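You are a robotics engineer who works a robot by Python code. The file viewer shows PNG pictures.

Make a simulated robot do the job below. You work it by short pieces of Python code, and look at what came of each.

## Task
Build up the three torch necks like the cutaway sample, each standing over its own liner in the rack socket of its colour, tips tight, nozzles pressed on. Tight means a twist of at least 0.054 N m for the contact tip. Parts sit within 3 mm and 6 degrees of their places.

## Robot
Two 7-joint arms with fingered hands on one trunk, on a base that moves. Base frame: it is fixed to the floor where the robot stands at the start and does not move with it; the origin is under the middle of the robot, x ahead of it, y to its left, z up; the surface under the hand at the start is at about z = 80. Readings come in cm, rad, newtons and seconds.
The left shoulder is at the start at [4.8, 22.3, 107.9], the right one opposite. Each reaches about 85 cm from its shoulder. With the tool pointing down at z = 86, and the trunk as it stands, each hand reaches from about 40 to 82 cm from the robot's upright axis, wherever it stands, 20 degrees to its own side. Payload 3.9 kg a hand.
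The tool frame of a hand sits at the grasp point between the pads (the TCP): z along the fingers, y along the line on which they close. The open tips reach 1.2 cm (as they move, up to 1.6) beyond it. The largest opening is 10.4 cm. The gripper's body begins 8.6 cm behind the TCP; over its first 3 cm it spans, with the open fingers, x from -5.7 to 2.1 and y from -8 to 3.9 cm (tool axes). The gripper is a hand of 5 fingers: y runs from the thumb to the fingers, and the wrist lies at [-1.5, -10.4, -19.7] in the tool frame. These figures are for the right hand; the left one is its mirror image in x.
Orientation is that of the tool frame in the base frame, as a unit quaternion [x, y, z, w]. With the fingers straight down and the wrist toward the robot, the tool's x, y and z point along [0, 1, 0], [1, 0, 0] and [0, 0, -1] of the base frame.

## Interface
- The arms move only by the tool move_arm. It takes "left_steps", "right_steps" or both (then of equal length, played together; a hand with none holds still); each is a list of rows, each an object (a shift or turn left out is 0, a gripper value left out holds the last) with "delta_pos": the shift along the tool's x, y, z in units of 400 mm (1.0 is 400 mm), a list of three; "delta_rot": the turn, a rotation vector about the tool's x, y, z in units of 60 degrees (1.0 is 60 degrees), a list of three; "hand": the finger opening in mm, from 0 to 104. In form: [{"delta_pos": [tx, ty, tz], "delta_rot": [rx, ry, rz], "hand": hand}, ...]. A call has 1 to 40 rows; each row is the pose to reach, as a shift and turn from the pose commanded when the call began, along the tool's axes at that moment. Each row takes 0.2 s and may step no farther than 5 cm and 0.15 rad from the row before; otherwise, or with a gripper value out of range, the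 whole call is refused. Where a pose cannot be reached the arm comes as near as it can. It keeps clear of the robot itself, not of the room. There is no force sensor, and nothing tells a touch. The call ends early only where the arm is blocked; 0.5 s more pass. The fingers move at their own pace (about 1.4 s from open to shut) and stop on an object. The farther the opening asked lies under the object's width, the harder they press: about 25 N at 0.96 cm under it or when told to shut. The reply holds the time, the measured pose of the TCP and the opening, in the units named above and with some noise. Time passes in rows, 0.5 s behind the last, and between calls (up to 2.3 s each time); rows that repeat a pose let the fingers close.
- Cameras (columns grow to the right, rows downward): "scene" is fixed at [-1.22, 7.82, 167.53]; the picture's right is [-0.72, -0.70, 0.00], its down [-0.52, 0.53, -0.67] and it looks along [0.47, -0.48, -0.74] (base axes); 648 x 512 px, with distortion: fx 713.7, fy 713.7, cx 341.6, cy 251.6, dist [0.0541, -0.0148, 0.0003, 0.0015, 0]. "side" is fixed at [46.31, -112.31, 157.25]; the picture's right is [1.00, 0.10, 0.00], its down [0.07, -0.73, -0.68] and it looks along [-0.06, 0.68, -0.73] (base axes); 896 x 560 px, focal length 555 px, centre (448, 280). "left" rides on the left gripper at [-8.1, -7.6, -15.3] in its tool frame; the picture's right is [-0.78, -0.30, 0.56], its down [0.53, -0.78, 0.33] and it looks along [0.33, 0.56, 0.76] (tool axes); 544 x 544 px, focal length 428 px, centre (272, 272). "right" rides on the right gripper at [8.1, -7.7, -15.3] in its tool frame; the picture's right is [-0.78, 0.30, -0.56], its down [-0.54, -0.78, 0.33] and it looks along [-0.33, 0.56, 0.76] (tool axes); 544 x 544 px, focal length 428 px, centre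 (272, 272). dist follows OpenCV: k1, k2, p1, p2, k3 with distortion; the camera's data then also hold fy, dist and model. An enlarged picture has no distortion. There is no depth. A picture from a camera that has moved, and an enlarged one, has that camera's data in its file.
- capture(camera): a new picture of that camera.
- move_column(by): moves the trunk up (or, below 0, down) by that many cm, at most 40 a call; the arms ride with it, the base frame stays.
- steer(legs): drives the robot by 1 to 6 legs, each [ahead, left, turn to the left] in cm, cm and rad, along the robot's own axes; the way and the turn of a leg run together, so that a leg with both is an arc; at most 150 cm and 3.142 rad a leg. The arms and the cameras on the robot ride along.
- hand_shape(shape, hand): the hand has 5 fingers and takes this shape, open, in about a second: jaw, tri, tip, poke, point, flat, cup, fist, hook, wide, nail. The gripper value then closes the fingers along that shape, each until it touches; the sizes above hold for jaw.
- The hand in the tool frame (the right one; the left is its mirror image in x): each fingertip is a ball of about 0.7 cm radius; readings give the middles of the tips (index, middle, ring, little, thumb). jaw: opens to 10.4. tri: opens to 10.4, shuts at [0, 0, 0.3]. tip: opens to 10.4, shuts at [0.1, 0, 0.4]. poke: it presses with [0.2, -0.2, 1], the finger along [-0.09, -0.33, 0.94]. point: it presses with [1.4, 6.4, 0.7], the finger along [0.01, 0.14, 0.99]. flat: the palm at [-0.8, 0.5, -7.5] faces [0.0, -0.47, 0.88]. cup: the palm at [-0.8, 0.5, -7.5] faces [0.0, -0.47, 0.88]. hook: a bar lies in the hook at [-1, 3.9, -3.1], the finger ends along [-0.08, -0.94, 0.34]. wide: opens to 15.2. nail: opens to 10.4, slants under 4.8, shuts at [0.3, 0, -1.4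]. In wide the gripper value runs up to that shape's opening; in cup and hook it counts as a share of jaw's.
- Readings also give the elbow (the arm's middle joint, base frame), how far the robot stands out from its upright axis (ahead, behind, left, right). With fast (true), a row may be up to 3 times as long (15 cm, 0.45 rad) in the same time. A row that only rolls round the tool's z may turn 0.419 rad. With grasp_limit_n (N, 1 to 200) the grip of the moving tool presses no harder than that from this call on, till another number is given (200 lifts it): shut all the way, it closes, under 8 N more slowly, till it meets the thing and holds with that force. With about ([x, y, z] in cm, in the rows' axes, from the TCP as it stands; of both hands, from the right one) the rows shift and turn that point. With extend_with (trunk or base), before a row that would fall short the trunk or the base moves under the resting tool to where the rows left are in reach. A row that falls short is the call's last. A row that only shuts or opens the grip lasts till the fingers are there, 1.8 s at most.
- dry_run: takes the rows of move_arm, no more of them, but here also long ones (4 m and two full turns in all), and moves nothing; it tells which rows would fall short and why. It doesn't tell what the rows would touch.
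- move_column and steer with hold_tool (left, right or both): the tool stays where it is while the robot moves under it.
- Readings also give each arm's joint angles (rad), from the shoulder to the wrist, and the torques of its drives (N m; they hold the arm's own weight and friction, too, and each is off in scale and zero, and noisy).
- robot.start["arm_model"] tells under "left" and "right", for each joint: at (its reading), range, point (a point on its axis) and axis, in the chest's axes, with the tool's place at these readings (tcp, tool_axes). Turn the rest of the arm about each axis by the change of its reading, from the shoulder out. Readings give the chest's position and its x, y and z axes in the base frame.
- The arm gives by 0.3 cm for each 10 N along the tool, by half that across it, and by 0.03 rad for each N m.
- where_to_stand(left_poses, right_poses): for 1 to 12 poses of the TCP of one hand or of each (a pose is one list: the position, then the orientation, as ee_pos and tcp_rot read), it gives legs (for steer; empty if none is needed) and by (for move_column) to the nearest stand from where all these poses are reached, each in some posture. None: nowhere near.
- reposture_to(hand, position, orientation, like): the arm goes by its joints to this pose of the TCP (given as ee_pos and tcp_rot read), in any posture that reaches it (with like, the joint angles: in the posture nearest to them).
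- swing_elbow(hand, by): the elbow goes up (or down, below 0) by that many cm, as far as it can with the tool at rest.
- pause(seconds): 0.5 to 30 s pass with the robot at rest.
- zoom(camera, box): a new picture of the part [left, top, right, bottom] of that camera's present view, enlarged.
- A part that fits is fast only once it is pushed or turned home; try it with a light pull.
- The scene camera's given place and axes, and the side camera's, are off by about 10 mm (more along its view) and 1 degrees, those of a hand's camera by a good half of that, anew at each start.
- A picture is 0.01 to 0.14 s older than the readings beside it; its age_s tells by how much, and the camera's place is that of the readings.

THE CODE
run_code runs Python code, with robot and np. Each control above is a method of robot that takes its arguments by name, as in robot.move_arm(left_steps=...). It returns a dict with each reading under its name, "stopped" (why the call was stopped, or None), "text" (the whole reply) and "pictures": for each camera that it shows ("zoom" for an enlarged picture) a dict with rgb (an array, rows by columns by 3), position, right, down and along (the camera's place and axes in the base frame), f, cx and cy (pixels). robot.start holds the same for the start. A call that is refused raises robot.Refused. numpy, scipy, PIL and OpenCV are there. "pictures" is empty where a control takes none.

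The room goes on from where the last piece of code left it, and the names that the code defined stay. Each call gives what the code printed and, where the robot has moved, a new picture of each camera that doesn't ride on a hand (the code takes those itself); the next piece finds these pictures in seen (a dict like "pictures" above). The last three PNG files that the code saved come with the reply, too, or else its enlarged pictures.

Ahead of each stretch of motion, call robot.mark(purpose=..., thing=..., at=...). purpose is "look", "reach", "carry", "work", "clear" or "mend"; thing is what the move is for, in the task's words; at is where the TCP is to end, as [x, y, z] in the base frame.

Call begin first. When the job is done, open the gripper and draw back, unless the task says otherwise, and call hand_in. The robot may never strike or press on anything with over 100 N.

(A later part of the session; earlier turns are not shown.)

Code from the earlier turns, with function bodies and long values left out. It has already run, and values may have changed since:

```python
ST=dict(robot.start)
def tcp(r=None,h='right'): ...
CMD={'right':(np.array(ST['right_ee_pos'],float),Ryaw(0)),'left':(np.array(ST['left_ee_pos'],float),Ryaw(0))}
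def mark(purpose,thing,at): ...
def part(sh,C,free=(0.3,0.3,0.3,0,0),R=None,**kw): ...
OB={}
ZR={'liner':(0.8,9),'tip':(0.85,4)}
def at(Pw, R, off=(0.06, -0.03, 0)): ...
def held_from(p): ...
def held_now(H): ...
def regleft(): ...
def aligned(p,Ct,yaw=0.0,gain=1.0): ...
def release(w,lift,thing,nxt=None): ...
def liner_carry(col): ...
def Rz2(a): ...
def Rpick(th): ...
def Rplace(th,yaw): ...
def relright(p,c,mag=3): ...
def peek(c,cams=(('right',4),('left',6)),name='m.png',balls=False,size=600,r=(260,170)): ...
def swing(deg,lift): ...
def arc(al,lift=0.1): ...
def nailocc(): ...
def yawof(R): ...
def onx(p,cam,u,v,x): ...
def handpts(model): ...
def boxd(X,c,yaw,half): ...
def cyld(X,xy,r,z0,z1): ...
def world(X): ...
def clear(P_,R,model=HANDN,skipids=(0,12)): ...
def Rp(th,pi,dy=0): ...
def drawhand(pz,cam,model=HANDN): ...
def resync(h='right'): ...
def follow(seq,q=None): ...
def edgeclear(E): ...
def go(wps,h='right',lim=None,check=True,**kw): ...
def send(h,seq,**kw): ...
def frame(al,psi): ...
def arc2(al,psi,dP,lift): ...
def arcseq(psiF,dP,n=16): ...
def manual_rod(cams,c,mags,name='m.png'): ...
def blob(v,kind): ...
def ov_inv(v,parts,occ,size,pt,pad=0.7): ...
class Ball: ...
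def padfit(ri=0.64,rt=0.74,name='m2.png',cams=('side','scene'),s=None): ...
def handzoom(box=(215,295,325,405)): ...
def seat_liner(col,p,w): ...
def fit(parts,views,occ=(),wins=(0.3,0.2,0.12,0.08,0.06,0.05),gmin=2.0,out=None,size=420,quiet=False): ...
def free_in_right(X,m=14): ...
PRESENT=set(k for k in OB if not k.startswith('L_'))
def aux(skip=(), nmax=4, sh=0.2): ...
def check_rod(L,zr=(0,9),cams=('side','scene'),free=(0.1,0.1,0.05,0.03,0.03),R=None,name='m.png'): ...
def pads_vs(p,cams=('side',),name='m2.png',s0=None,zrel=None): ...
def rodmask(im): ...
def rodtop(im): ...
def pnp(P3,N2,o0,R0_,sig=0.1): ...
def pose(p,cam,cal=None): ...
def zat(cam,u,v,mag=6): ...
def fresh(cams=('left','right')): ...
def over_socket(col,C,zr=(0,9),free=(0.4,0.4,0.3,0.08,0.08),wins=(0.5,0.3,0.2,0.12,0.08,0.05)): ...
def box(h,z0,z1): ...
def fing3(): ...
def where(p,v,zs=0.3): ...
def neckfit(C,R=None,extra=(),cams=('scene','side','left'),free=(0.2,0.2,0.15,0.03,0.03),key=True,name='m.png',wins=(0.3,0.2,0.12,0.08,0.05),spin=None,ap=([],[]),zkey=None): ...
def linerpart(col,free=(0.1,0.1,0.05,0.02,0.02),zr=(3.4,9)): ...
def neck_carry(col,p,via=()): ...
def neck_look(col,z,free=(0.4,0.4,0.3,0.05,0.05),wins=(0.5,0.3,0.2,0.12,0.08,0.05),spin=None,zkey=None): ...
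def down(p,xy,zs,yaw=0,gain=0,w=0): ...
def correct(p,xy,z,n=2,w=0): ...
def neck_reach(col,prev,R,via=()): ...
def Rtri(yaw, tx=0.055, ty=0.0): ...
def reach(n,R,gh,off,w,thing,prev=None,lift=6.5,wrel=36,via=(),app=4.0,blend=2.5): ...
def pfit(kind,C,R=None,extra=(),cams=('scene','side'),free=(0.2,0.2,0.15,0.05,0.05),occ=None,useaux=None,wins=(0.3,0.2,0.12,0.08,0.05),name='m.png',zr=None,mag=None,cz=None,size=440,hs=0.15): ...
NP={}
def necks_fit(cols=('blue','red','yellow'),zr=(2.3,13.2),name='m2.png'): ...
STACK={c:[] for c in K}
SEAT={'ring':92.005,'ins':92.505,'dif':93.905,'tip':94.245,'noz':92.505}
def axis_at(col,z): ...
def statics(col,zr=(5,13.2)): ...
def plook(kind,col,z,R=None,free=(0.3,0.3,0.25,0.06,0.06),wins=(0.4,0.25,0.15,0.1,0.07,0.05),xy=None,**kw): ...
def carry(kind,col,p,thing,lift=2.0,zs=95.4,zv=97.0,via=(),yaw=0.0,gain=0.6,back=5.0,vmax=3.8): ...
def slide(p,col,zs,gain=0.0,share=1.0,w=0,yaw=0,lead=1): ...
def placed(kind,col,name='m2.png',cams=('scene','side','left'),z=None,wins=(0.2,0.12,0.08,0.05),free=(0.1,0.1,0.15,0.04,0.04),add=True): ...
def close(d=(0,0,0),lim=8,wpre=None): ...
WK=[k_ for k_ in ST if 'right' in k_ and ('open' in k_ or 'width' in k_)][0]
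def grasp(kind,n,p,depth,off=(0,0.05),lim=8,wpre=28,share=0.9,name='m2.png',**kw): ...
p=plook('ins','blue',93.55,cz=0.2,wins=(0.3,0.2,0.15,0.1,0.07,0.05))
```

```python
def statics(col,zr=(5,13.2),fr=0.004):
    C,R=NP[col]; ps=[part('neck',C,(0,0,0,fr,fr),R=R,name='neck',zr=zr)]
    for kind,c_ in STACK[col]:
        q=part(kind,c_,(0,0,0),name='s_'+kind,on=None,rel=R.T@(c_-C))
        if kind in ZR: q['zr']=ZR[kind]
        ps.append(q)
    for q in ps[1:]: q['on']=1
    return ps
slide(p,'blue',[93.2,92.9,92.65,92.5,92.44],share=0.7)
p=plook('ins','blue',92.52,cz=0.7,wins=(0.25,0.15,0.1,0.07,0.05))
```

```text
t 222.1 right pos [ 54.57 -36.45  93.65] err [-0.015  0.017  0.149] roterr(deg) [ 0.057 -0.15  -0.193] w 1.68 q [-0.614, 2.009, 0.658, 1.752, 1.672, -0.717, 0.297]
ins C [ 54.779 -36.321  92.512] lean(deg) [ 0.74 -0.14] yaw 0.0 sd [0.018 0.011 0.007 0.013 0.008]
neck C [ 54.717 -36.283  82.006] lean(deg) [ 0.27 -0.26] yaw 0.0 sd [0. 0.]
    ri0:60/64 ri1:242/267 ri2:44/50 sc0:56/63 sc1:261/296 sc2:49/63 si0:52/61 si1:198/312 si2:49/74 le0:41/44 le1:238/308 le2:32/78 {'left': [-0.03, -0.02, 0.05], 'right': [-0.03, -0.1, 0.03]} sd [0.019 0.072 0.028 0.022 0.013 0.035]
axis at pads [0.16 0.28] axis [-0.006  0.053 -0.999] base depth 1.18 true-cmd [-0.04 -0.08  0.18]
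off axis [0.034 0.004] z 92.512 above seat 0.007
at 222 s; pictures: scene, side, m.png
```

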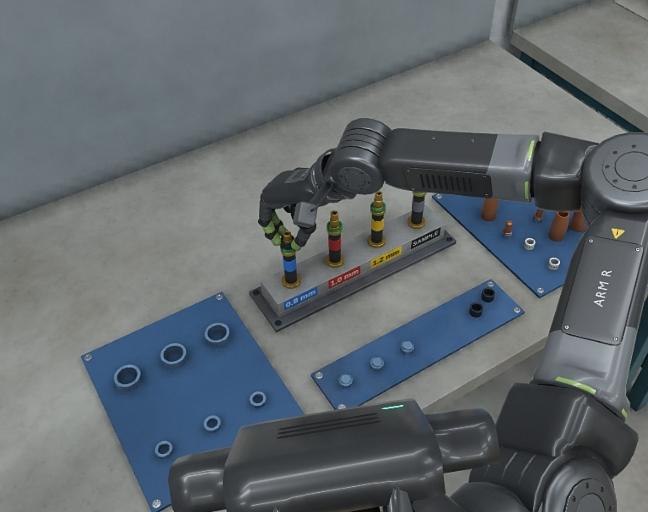

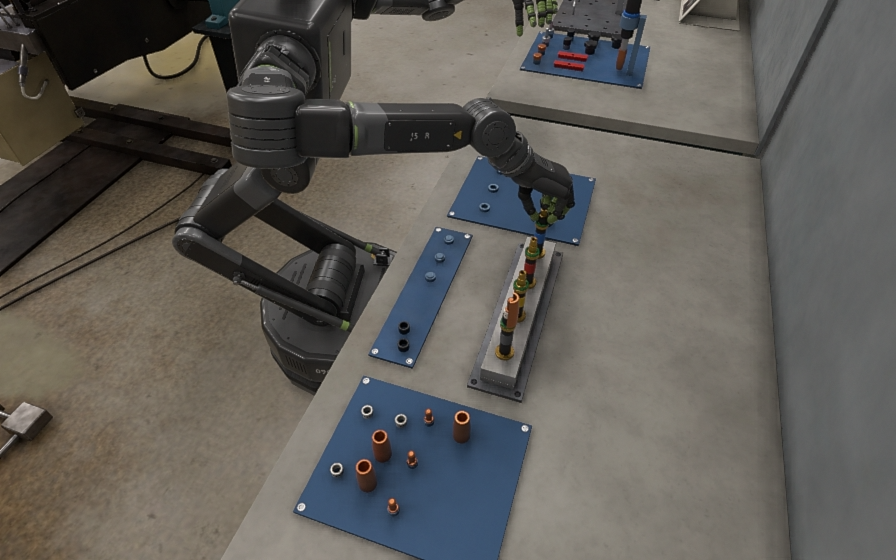

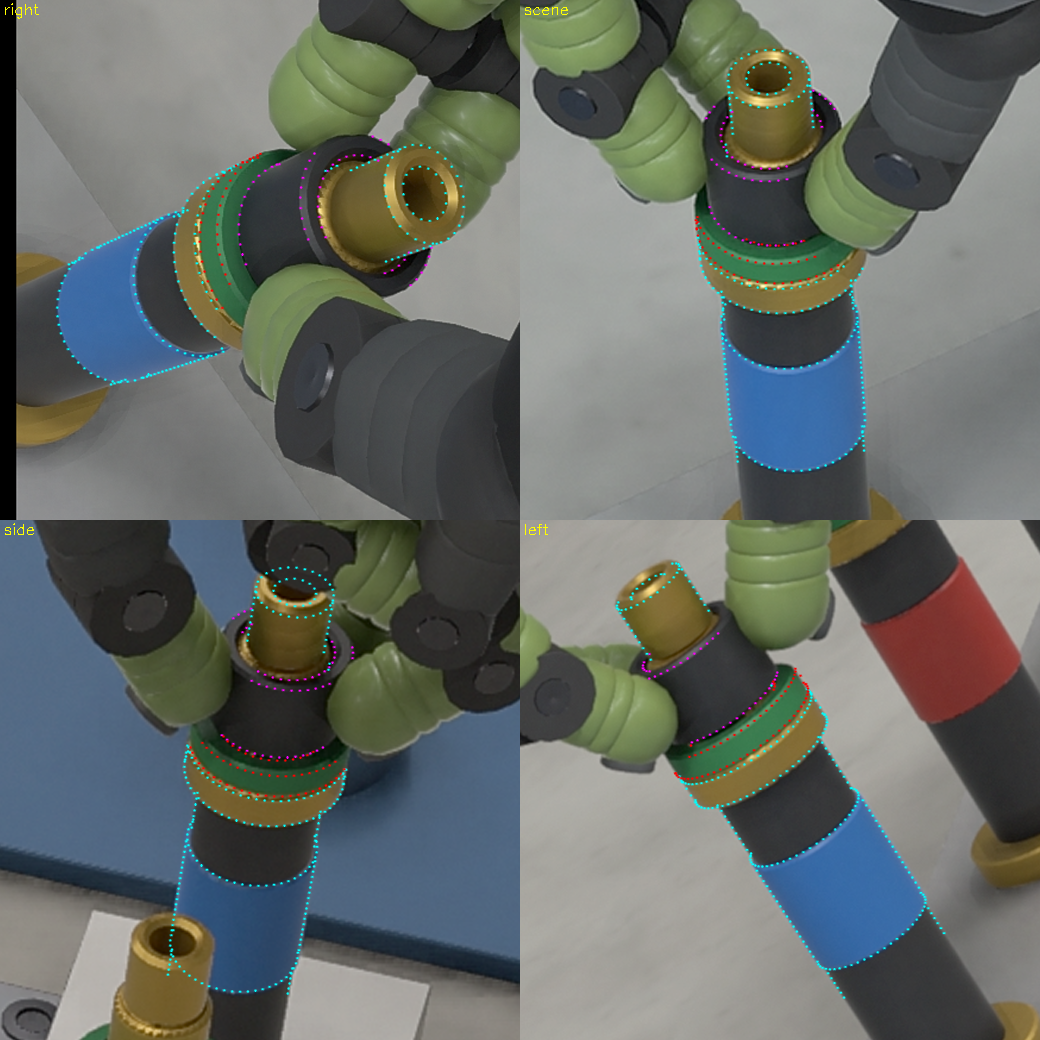

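```python
RI=Rtri(10)
reach('I2',RI,0.88,(0,0.05,0.27),32,'black insulator',prev='black insulator',wrel=32,lift=4.5,via=[((47.3,-41.8,96.8),RI)]); print(ST['right_elbow'])
q=placed('ins','blue',name='m3.png')
p=pfit('ins',OB['I2'],free=(0,0,0),useaux=('I2',))
if np.abs(p['pad'][:2]).max()<0.45:
    p=grasp('ins','I2',p,1.15)
    if p['moved']<0.3 and p['R'][2,2]>0.996:
        PRESENT.discard('I2'); carry('ins','red',p,'black insulator',zs=95.3,zv=96.7,lift=2.5); p=plook('ins','red',95.3,cz=0.2)
```

```text
t 223.7 right pos [ 54.58 -36.46  93.64] err [-0.005  0.007  0.139] roterr(deg) [ 0.057 -0.15  -0.193] w 3.24 q [-0.616, 2.009, 0.658, 1.751, 1.674, -0.717, 0.298]
t 227.0 right pos [ 31.97 -54.21  82.03] err [-0.234  0.04   0.127] roterr(deg) [ 0.131 -0.014  0.069] w 3.26 q [-0.421, 0.834, 0.976, 1.918, 1.351, -1.361, -0.443]
[-5.28, -47.78, 89.76]
ins C [ 54.778 -36.33   92.454] lean(deg) [-0.06 -0.08] yaw -0.0 sd [0.008 0.011 0.006 0.006 0.008]
neck C [ 54.717 -36.283  82.006] lean(deg) [ 0.21 -0.25] yaw 0.0 sd [0. 0.]
    sc0:122/142 sc1:182/230 sc2:98/103 si0:110/142 si1:160/231 si2:107/116 le0:110/125 le1:166/217 le2:87/106 {'left': [-0.12, -0.04, 0.11]} sd [0.021 0.08  0.029]
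blue ins off [ 0.033 -0.005] above seat -0.051
    ri0:162/164 sc0:156/165 si0:38/165 ri1:14/33 {'right': [-0.0, 0.16, 0.06]} sd [0.018 0.015 0.028]
axis at pads [-0.24  0.25] axis [ 0.002  0.056 -0.998] base depth 1.34 true-cmd [-0.24  0.2   0.18]
shift [ 0.21 -0.18 -0.17]
t 228.3 right pos [ 32.42 -54.34  81.86] err [0.004 0.089 0.131] roterr(deg) [0.204 0.074 0.072] w 2.09 q [-0.415, 0.838, 0.967, 1.906, 1.351, -1.356, -0.449]
[[0.84, 1.7, 0.39], [-0.83, 1.56, 0.25], [-2.5, -0.67, -6.31], [-3.61, -0.71, -6.96], [0.01, -1.23, 0.19]]
ins C [ 32.588 -54.204  80.755] lean(deg) [-0.72  0.12] yaw 0.0 sd [0.021 0.013 0.013 0.016 0.009]
    ri0:81/84 sc0:88/91 si0:30/87 ri1:33/33 {'right': [-0.05, -0.01, -0.17]} sd [0.015 0.02  0.032]
axis at pads [0.11 0.21] axis [ 0.008  0.042 -0.999] base depth 0.95 true-cmd [-0.04  0.08 -0.04]
moved 0.32 w 2.09
at 228 s; pictures: scene, side, m3.png, m.png, m2.png
```

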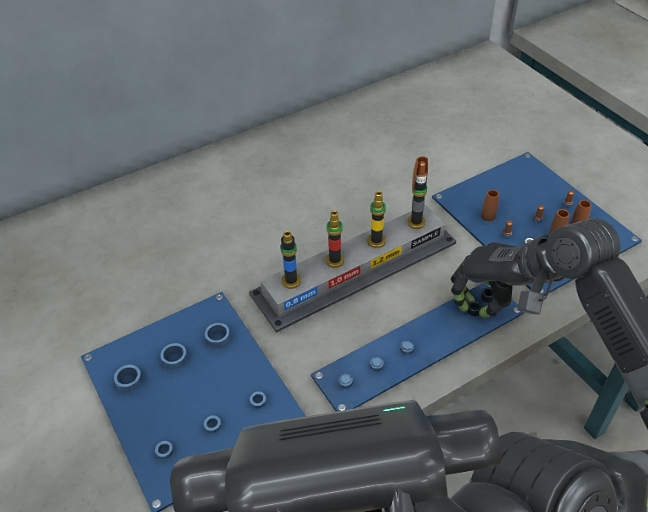

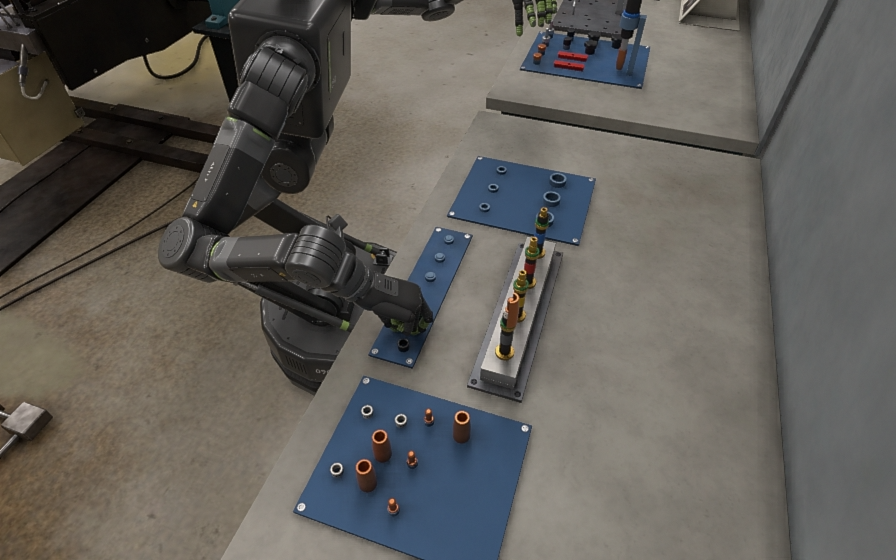

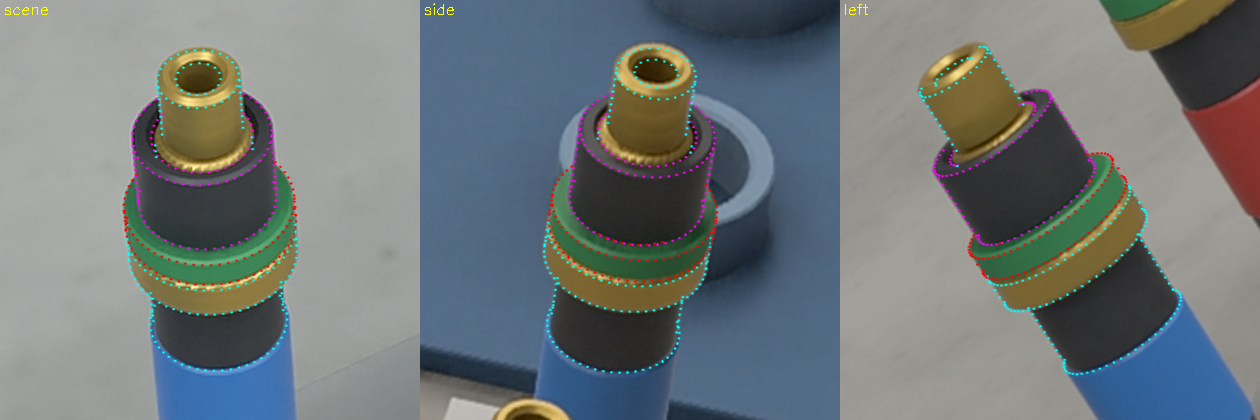

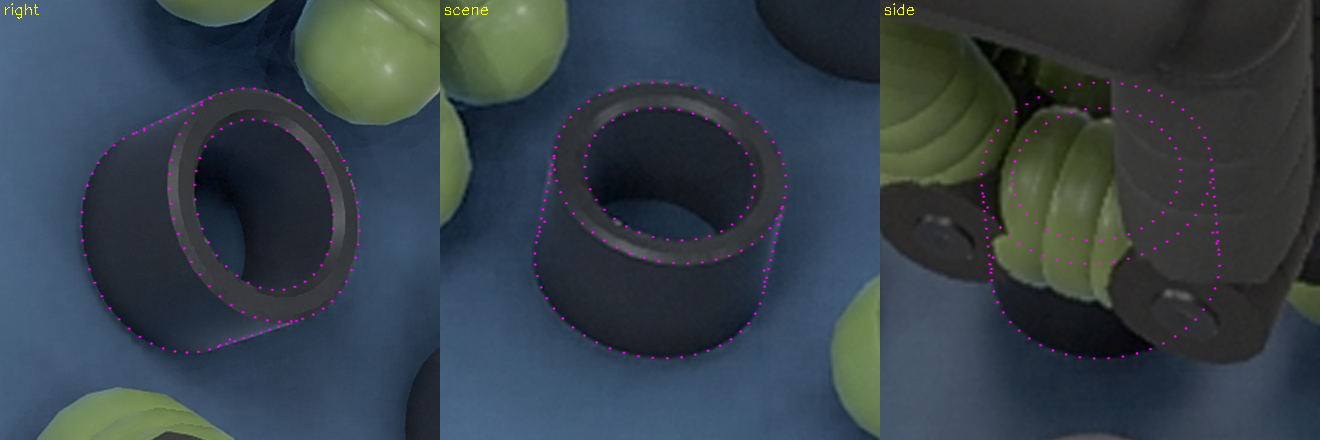

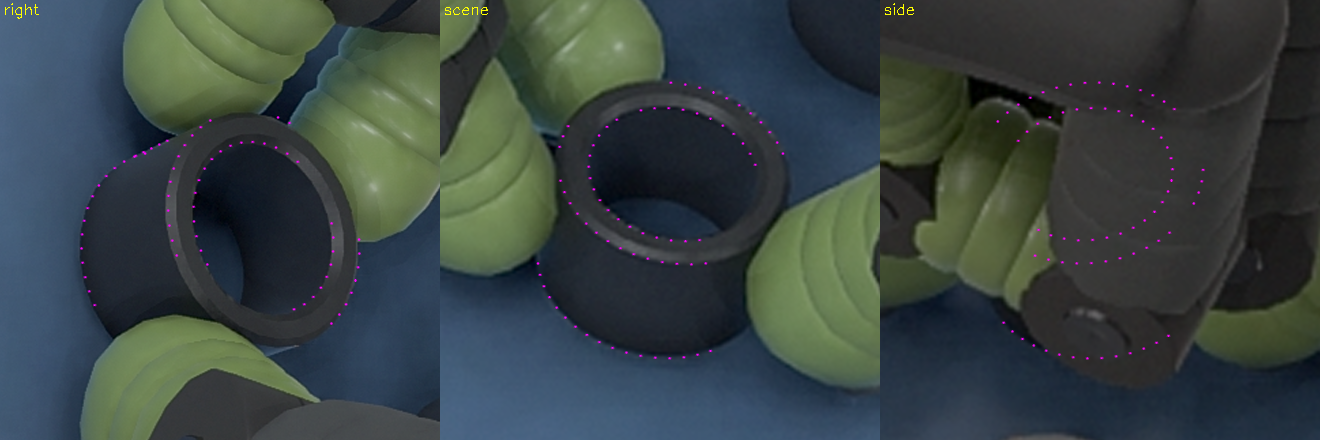

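```python
SEAT.update({'ring':91.97,'ins':92.46,'dif':93.86})
PRESENT.discard('I2'); carry('ins','red',p,'black insulator',zs=95.3,zv=96.7,lift=2.5); p=plook('ins','red',95.3,cz=0.2)
```

```text
t 231.5 right pos [ 52.9 -44.3  96.2] err [ 0.031  0.062 -0.076] roterr(deg) [ 0.131 -0.36   0.071] w 1.43 q [-0.422, 1.873, 0.559, 1.662, 1.765, -0.833, 0.094]
[[0.87, 1.52, 0.35], [-0.97, 1.5, 0.47], [-2.53, -0.44, -6.61], [-3.7, -0.55, -7.06], [0.03, -1.29, 0.19]]
ins C [ 53.089 -44.251  95.124] lean(deg) [-0.91 -0.77] yaw -0.0 sd [0.013 0.008 0.005 0.01  0.007]
neck C [ 53.007 -44.081  82.007] lean(deg) [ 0.13 -0.24] yaw 0.0 sd [0. 0.]
    ri0:82/86 ri1:193/251 ri2:122/132 sc0:83/84 sc1:252/291 sc2:129/146 si0:64/89 si1:240/288 si2:122/147 le0:55/59 le1:265/332 le2:114/130 {'left': [-0.06, 0.03, 0.09], 'right': [-0.13, 0.04, 0.08]} sd [0.014 0.068 0.022 0.019 0.013 0.035]
axis at pads [-0.06  0.29] axis [-0.007  0.036 -0.999] base depth 1.17 true-cmd [-0.1   0.11  0.  ]
off axis [ 0.049 -0.112] z 95.124 above seat 2.664
at 232 s; pictures: scene, side, m.png
```

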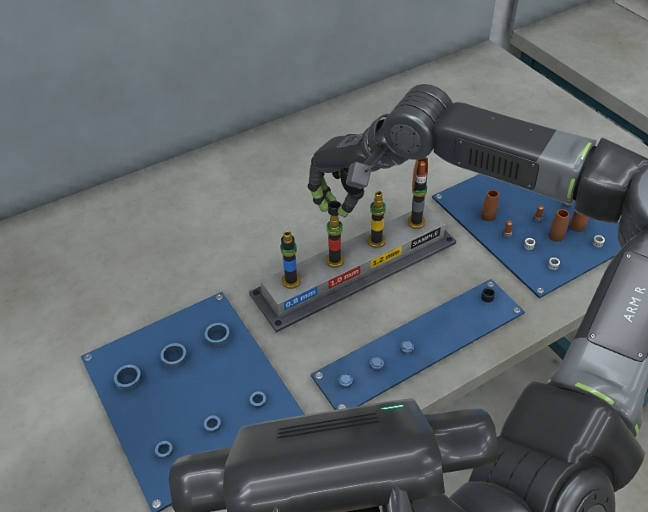

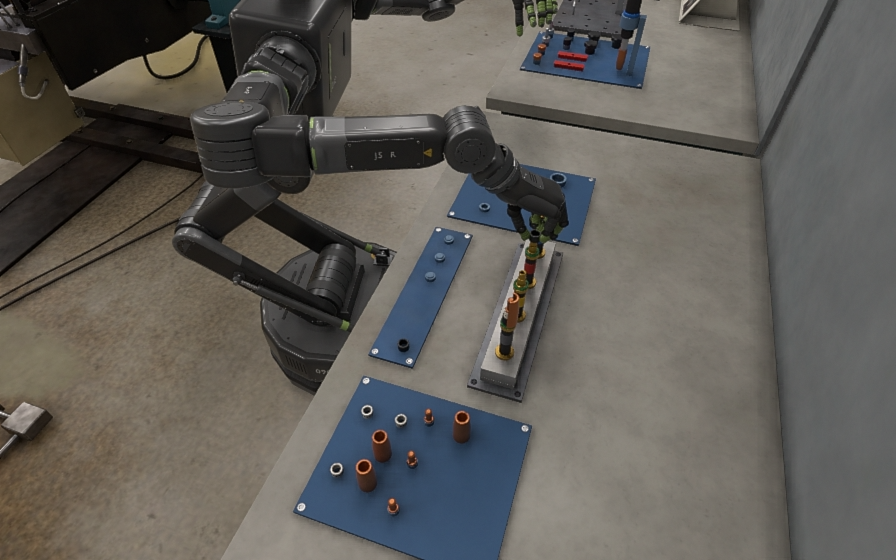

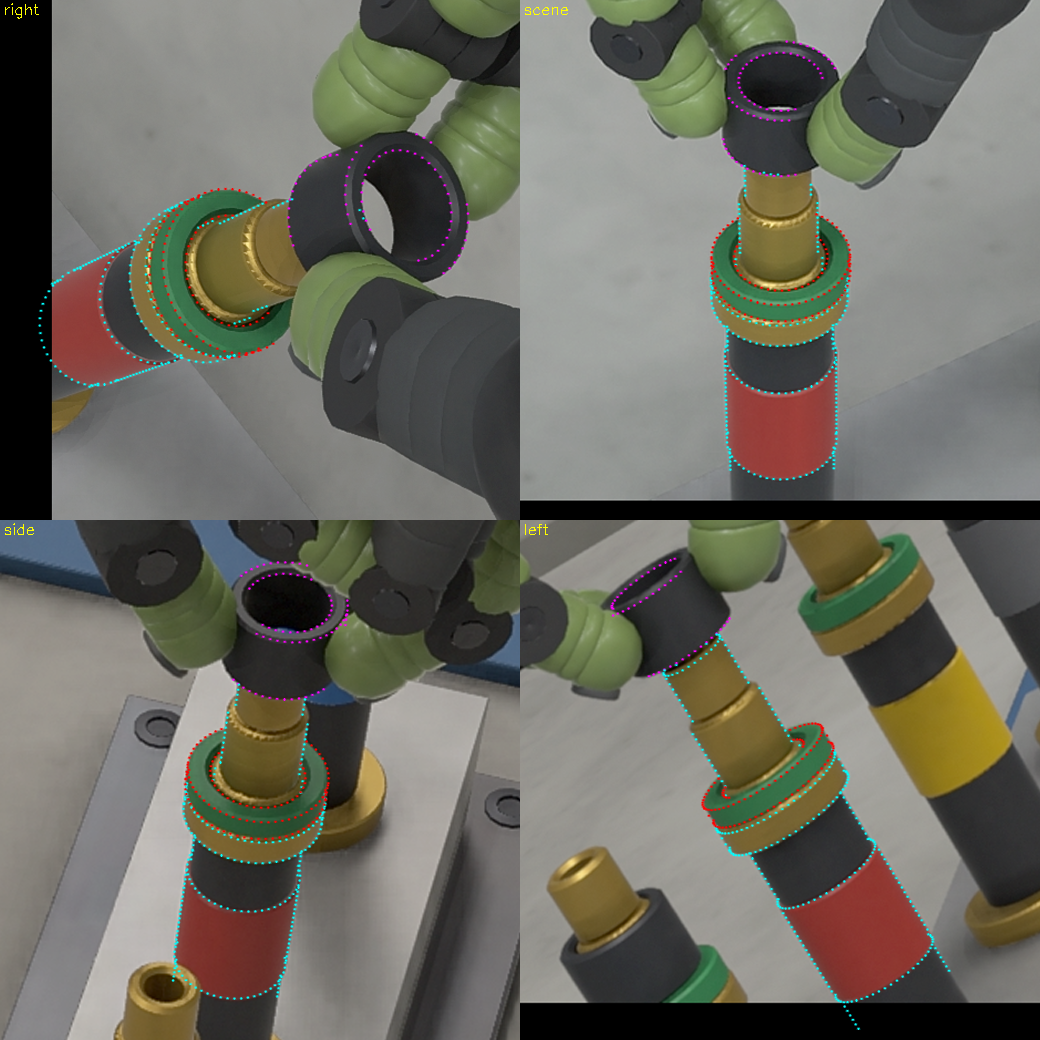

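```python
def put_ins(col,p):
    z0=p['C'][2]
    slide(p,col,[min(z0-0.03,95.2),94.95,94.6,94.25,94.0],share=0.7)
    p=plook('ins',col,94.0,cz=0.2,wins=(0.25,0.15,0.1,0.07,0.05),name='m2.png')
    if np.linalg.norm(p['off'][:2])<0.13 and p['C'][2]<94.25:
        slide(p,col,[93.92,93.8,93.62,93.35,93.0,92.7,92.52,92.43],share=0.6)
        p=plook('ins',col,92.5,cz=0.7,wins=(0.25,0.15,0.1,0.07,0.05))
    return p
p=put_ins('red',p)
```

```text
t 232.8 right pos [ 52.84 -44.26  95.18] err [0.008 0.019 0.029] roterr(deg) [ 0.043 -0.287  0.069] w 1.43 q [-0.436, 1.866, 0.548, 1.672, 1.751, -0.808, 0.101]
ins C [ 53.042 -44.19   94.084] lean(deg) [-0.91 -0.9 ] yaw -0.0 sd [0.013 0.009 0.006 0.011 0.007]
neck C [ 53.007 -44.081  82.007] lean(deg) [ 0.14 -0.26] yaw 0.0 sd [0. 0.]
    ri0:83/85 ri1:237/266 ri2:101/106 sc0:82/84 sc1:243/293 sc2:117/136 si0:57/89 si1:234/300 si2:126/147 le0:55/58 le1:252/285 le2:110/130 {'left': [-0.05, 0.03, 0.09], 'right': [-0.02, -0.05, 0.09]} sd [0.015 0.071 0.023 0.019 0.013 0.034]
axis at pads [0.06 0.21] axis [-0.01   0.034 -0.999] base depth 1.2 true-cmd [-0.01 -0.03  0.12]
off axis [ 0.005 -0.055] z 94.084 above seat 1.624
t 234.7 right pos [ 52.74 -44.25  93.44] err [-0.085 -0.011 -0.057] roterr(deg) [ 0.057 -0.448  0.069] w 1.42 q [-0.461, 1.861, 0.532, 1.682, 1.73, -0.768, 0.112]
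ins C [ 52.952 -44.079  92.456] lean(deg) [ 3.22 -2.2 ] yaw 0.1 sd [0.021 0.012 0.008 0.014 0.009]
neck C [ 53.007 -44.081  82.007] lean(deg) [ 0.12 -0.24] yaw 0.0 sd [0. 0.]
    ri0:62/72 ri1:238/254 ri2:43/44 sc0:67/73 sc1:249/294 sc2:37/47 si0:45/67 si1:216/302 si2:41/62 le0:30/46 le1:239/311 le2:33/69 {'left': [-0.05, -0.01, 0.07], 'right': [0.03, -0.04, -0.0]} sd [0.016 0.076 0.026 0.021 0.014 0.035]
axis at pads [0.14 0.24] axis [-0.045  0.104 -0.994] base depth 0.99 true-cmd [-0.06 -0.05 -0.06]
off axis [-0.081  0.048] z 92.456 above seat -0.004
at 235 s; pictures: scene, side, m2.png, m.png
```

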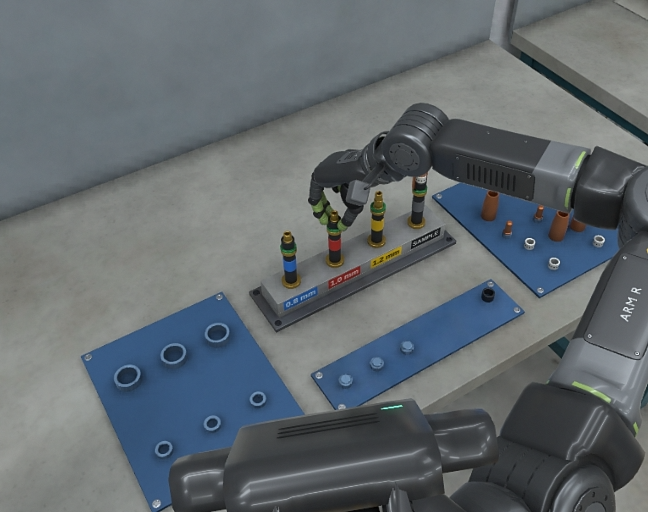

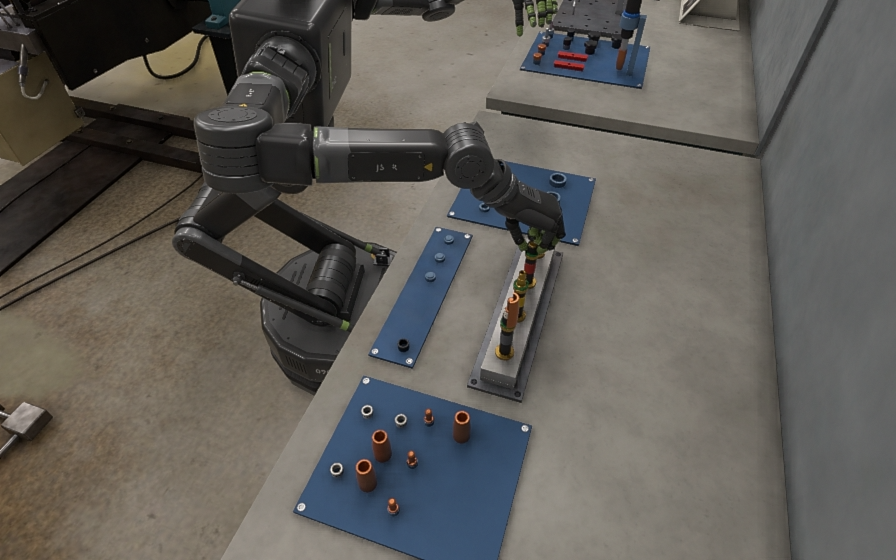

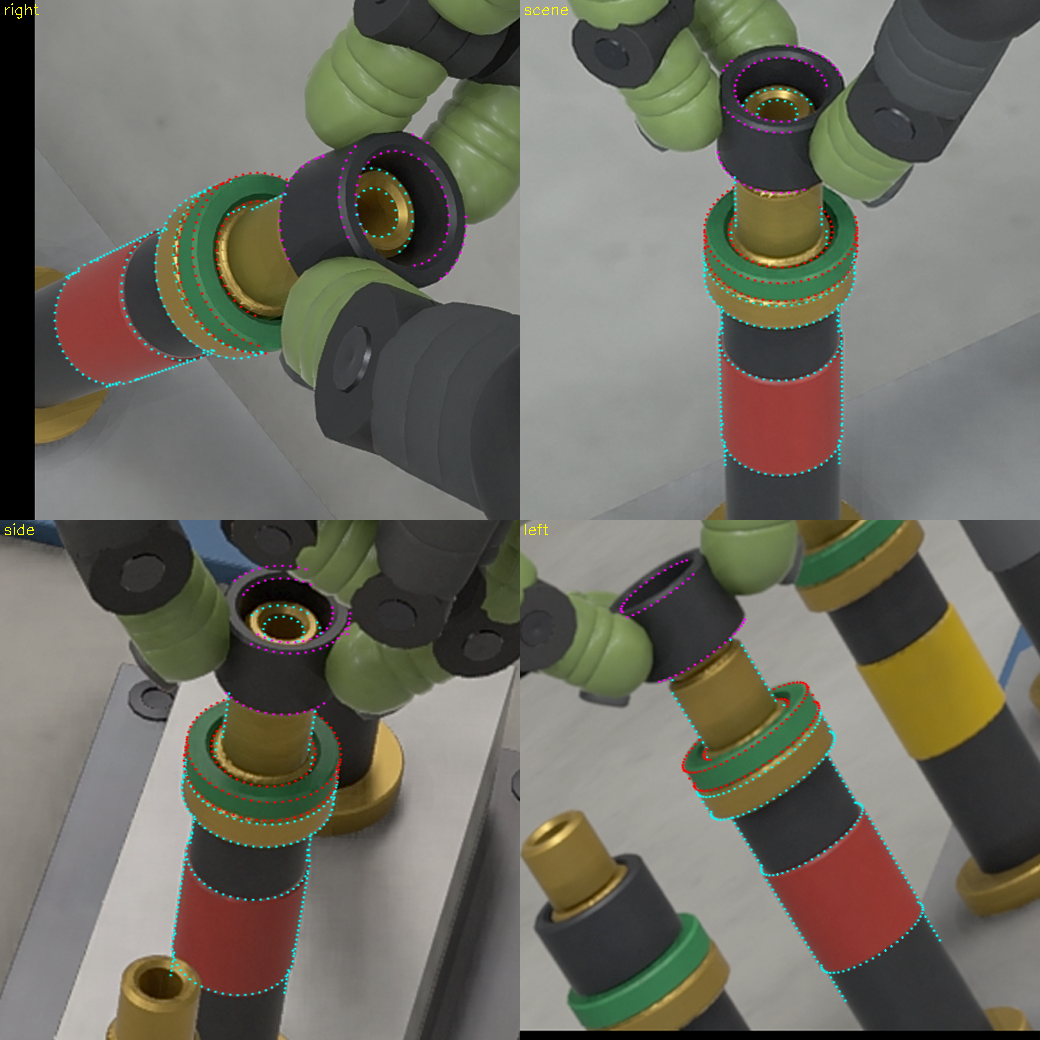

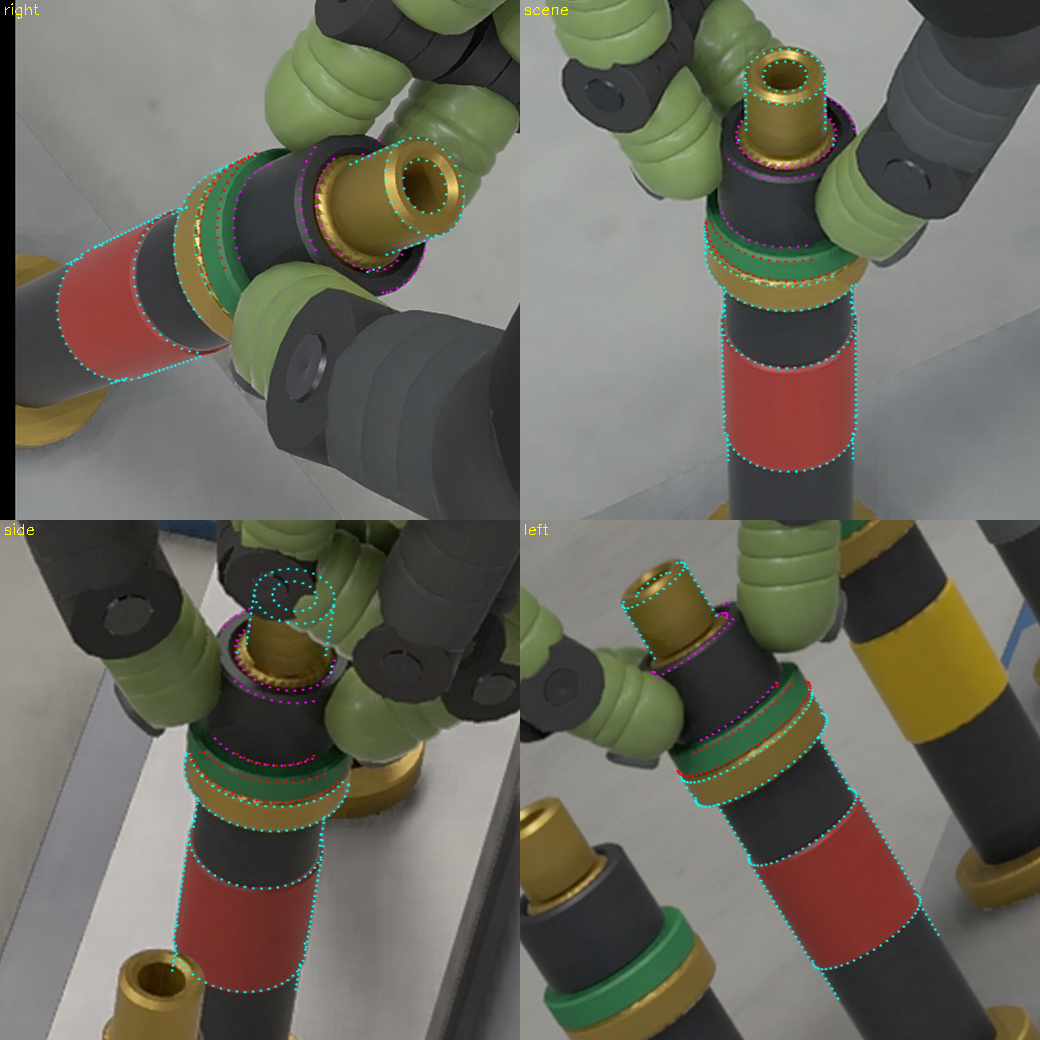

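```python
def reach(n,R,gh,off,w,thing,prev=None,lift=6.5,wrel=36,via=(),app=4.0,blend=2.5,bias=(0,0,0)):
    c0,Rn=CMD['right']; c0=c0.copy(); wps=[]
    if prev: release(wrel,lift,prev)
    if lift: wps.append((c0+[0,0,lift],Rn,max(wrel,w)))
    tg=at(OB[n]+[0,0,gh],R,off)-np.array(bias); mark('reach',thing,tg)
    wps+=[(np.array(v_[0],float),v_[1],w) for v_ in via]+[(tg+[0,0,app],R,w),(tg,R,w)]
    go(wps,blend=blend,v0=1.0,vend=0.4,acc=0.7); fresh(); return tg
RI=Rtri(8)
reach('I3',RI,0.95,(0,0.1,0.27),32,'black insulator',prev='black insulator',wrel=32,lift=4.5,via=[((45.0,-47.5,96.8),RI)],bias=(-0.12,0.15,0.13)); print(ST['right_elbow'])
q=placed('ins','red',name='m3.png')
p=pfit('ins',OB['I3'],free=(0,0,0),useaux=('I3',))
if np.abs(p['pad'][:2]).max()<0.45:
    p=grasp('ins','I3',p,1.22,off=(0,0.1),share=0.7)
    if p['moved']<0.35 and p['R'][2,2]>0.996:
        PRESENT.discard('I3'); carry('ins','yellow',p,'black insulator',zs=95.35,zv=96.7,lift=2.5,via=[((40,-53.5,92.5),0.5)],back=6); p=plook('ins','yellow',95.3,cz=0.2)
```

```text
t 236.3 right pos [ 52.73 -44.24  93.41] err [-0.095 -0.001 -0.087] roterr(deg) [-0.031 -0.374  0.067] w 3.36 q [-0.463, 1.861, 0.532, 1.682, 1.73, -0.768, 0.112]
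t 239.3 right pos [ 32.66 -58.    82.03] err [-0.124  0.093  0.192] roterr(deg) [ 0.363 -0.155 -0.125] w 3.42 q [-0.304, 0.84, 0.97, 1.78, 1.314, -1.417, -0.52]
[-3.0, -47.77, 88.91]
ins C [ 52.998 -44.095  92.452] lean(deg) [-0.22 -0.13] yaw -0.0 sd [0.007 0.011 0.006 0.007 0.008]
neck C [ 53.007 -44.081  82.007] lean(deg) [ 0.11 -0.22] yaw 0.0 sd [0. 0.]
    sc0:114/142 sc1:182/232 sc2:98/103 si0:105/141 si1:166/229 si2:110/117 le0:92/124 le1:160/219 le2:98/108 {'left': [-0.12, -0.05, 0.11]} sd [0.017 0.082 0.027]
red ins off [-0.035  0.032] above seat -0.008
    ri0:164/164 sc0:160/166 si0:41/165 ri1:29/33 {'right': [-0.12, 0.17, -0.04]} sd [0.019 0.018 0.033]
axis at pads [-0.13  0.2 ] axis [ 0.006  0.058 -0.998] base depth 1.25 true-cmd [-0.24  0.27  0.15]
shift [ 0.08 -0.08 -0.02]
t 241.2 right pos [ 32.88 -58.13  81.71] err [ 0.014  0.046 -0.11 ] roterr(deg) [ 0.363 -0.155 -0.125] w 1.96 q [-0.3, 0.843, 0.963, 1.773, 1.312, -1.412, -0.522]
[[0.91, 1.42, 0.39], [-0.9, 1.43, 0.23], [-2.53, -0.5, -6.54], [-3.66, -0.65, -7.05], [0.08, -1.21, 0.06]]
ins C [ 33.02  -57.85   80.825] lean(deg) [-1.02 -2.9 ] yaw -0.0 sd [0.038 0.017 0.019 0.026 0.014]
    ri0:53/79 sc0:32/86 si0:18/83 ri1:33/33 {'right': [-0.19, 0.04, -0.0]} sd [0.022 0.031 0.06 ]
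axis at pads [0.16 0.33] axis [-0.042  0.034 -0.999] base depth 0.9 true-cmd [-0.18  0.09 -0.11]
moved 0.26 w 1.96
t 245.0 right pos [ 50.98 -52.12  96.4 ] err [-0.182  0.103  0.044] roterr(deg) [ 0.38  -0.484 -0.166] w 1.9 q [-0.286, 1.784, 0.457, 1.525, 1.812, -0.918, -0.113]
[[0.79, 1.56, 0.41], [-0.9, 1.43, 0.23], [-2.55, -0.43, -6.63], [-3.66, -0.65, -7.05], [0.28, -1.28, 0.11]]
ins C [ 51.258 -52.112  95.31 ] lean(deg) [-0.06  1.78] yaw 0.0 sd [0.016 0.01  0.006 0.011 0.007]
neck C [ 51.279 -51.872  82.007] lean(deg) [ 0.13 -0.23] yaw 0.0 sd [0. 0.]
    ri0:64/66 ri1:200/258 ri2:126/132 sc0:66/67 sc1:259/307 sc2:135/146 si0:55/81 si1:208/287 si2:135/146 le0:46/53 le1:265/339 le2:109/126 {'left': [-0.06, -0.01, 0.06], 'right': [-0.22, 0.1, -0.0]} sd [0.012 0.069 0.02  0.02  0.015 0.039]
axis at pads [-0.12  0.47] axis [ 0.008  0.053 -0.999] base depth 1.11 true-cmd [-0.4   0.2   0.04]
off axis [-0.052 -0.181] z 95.31 above seat 2.85
at 245 s; pictures: scene, side, m3.png, m2.png, m.png
```

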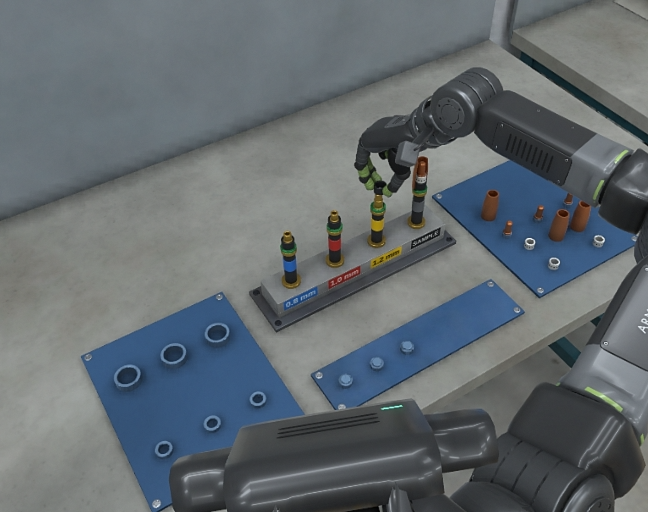

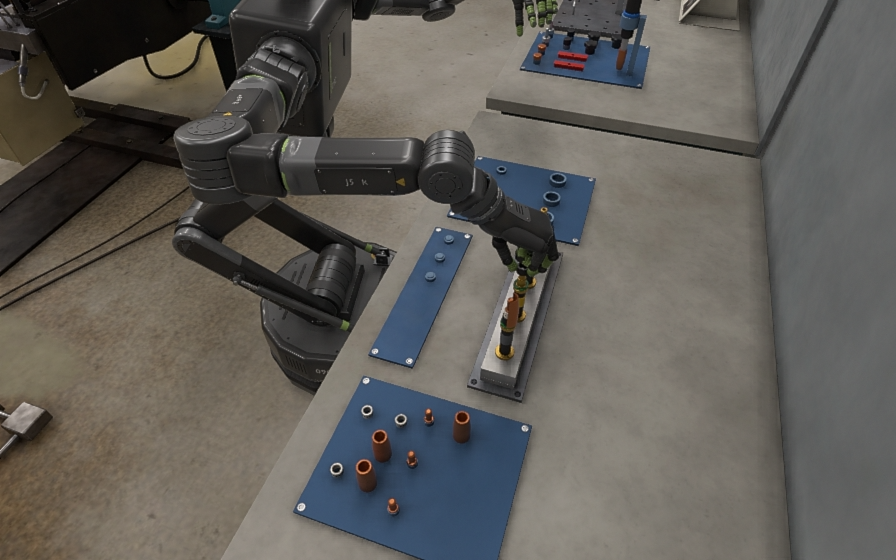

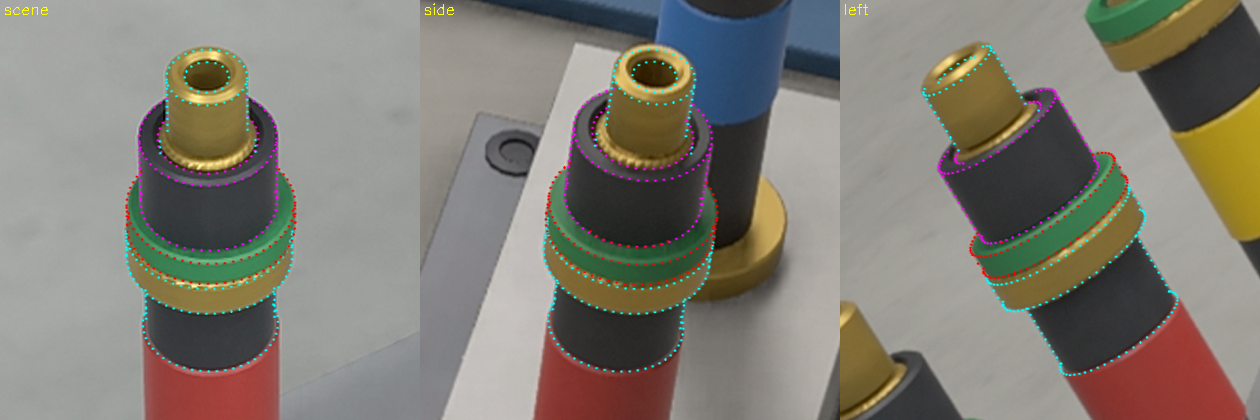

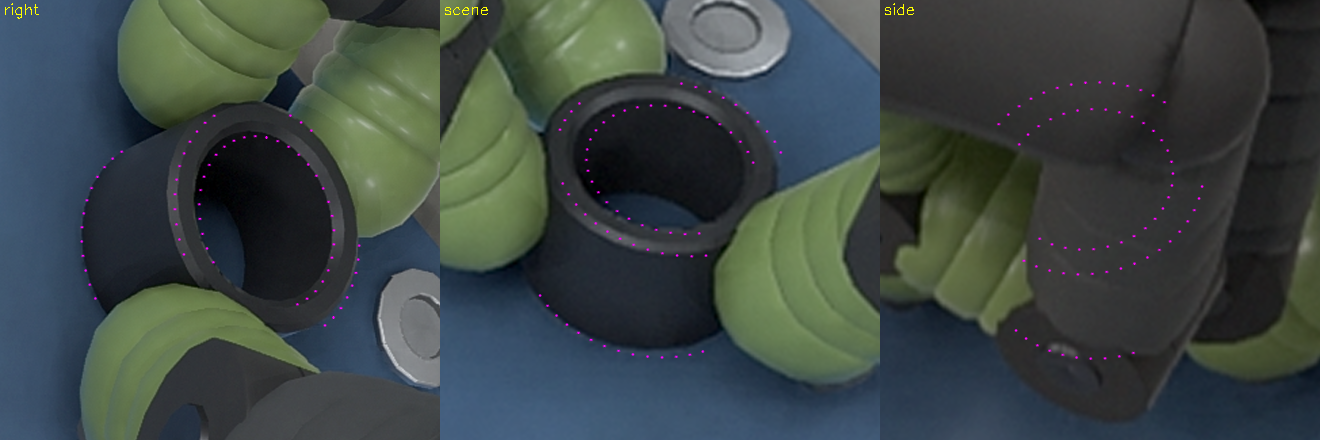

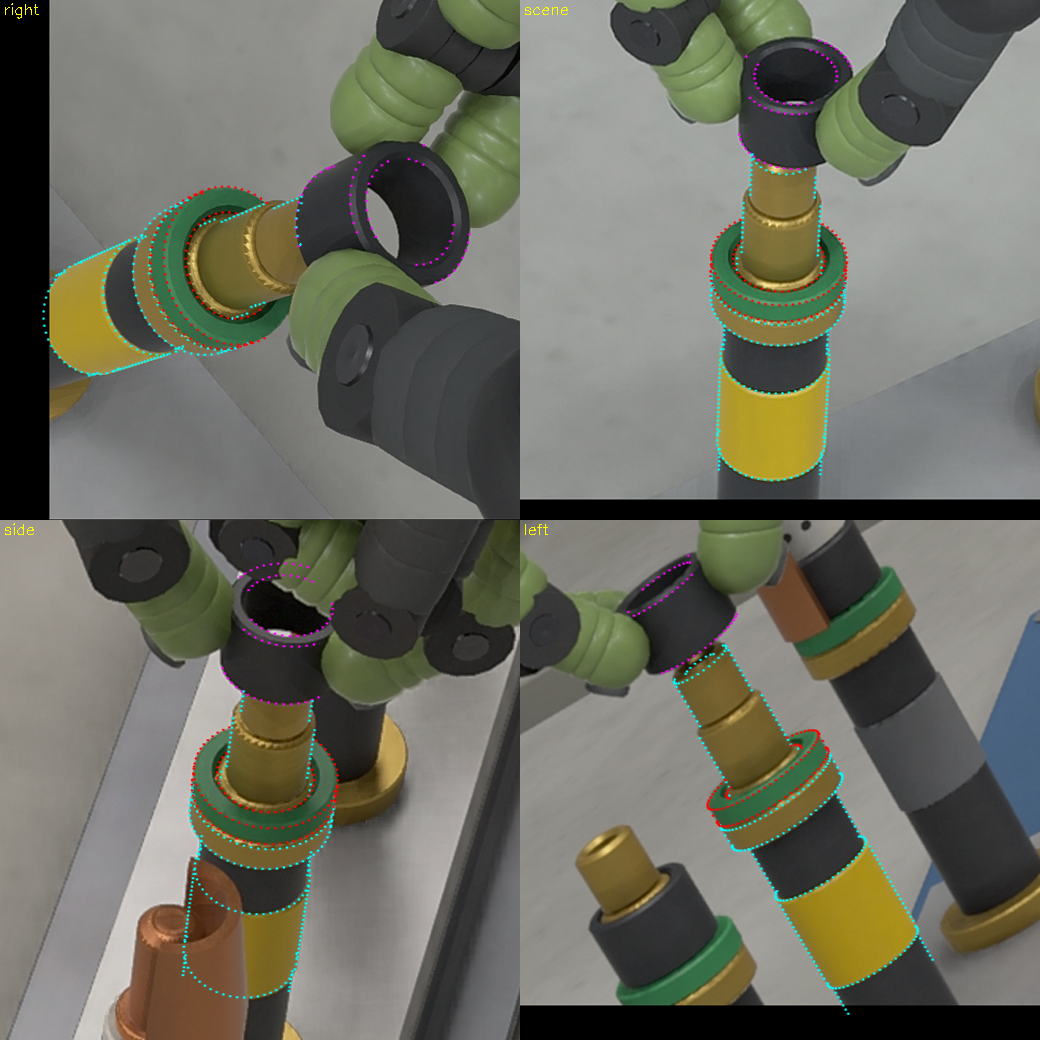

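```python
p=put_ins('yellow',p)
```

```text
t 246.4 right pos [ 51.06 -51.99  95.07] err [-0.136  0.1    0.024] roterr(deg) [ 0.444 -0.236 -0.167] w 1.77 q [-0.305, 1.775, 0.445, 1.536, 1.801, -0.887, -0.108]
ins C [ 51.347 -52.032  93.938] lean(deg) [-0.32  1.63] yaw 0.0 sd [0.016 0.009 0.007 0.012 0.007]
neck C [ 51.279 -51.872  82.007] lean(deg) [ 0.13 -0.27] yaw 0.0 sd [0. 0.]
    ri0:68/69 ri1:221/259 ri2:99/100 sc0:66/69 sc1:234/293 sc2:119/134 si0:40/76 si1:189/301 si2:123/139 le0:46/51 le1:242/283 le2:105/126 {'left': [-0.02, 0.04, 0.05], 'right': [-0.07, 0.01, -0.04]} sd [0.012 0.074 0.022 0.02  0.015 0.037]
axis at pads [-0.06  0.33] axis [ 0.007  0.044 -0.999] base depth 1.11 true-cmd [-0.2   0.11 -0.01]
off axis [ 0.04  -0.106] z 93.938 above seat 1.478
t 248.7 right pos [ 51.03 -51.95  93.61] err [-0.139  0.07   0.073] roterr(deg) [ 0.444 -0.236 -0.167] w 1.53 q [-0.328, 1.768, 0.433, 1.546, 1.789, -0.85, -0.103]
ins C [ 51.306 -51.871  92.466] lean(deg) [-0.26 -2.08] yaw -0.0 sd [0.025 0.014 0.01  0.018 0.011]
neck C [ 51.279 -51.872  82.007] lean(deg) [ 0.15 -0.21] yaw 0.0 sd [0. 0.]
    ri0:37/54 ri1:237/267 ri2:49/51 sc0:45/57 sc1:246/299 sc2:57/67 si0:29/53 si1:168/297 si2:37/57 le0:22/39 le1:238/308 le2:47/76 {'left': [-0.05, 0.0, 0.06], 'right': [-0.04, -0.14, -0.06]} sd [0.013 0.079 0.025 0.02  0.015 0.034]
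axis at pads [0.15 0.32] axis [-0.057  0.036 -0.998] base depth 1.1 true-cmd [-0.18 -0.07  0.02]
off axis [0.002 0.047] z 92.466 above seat 0.006
at 249 s; pictures: scene, side, m2.png, m.png
```

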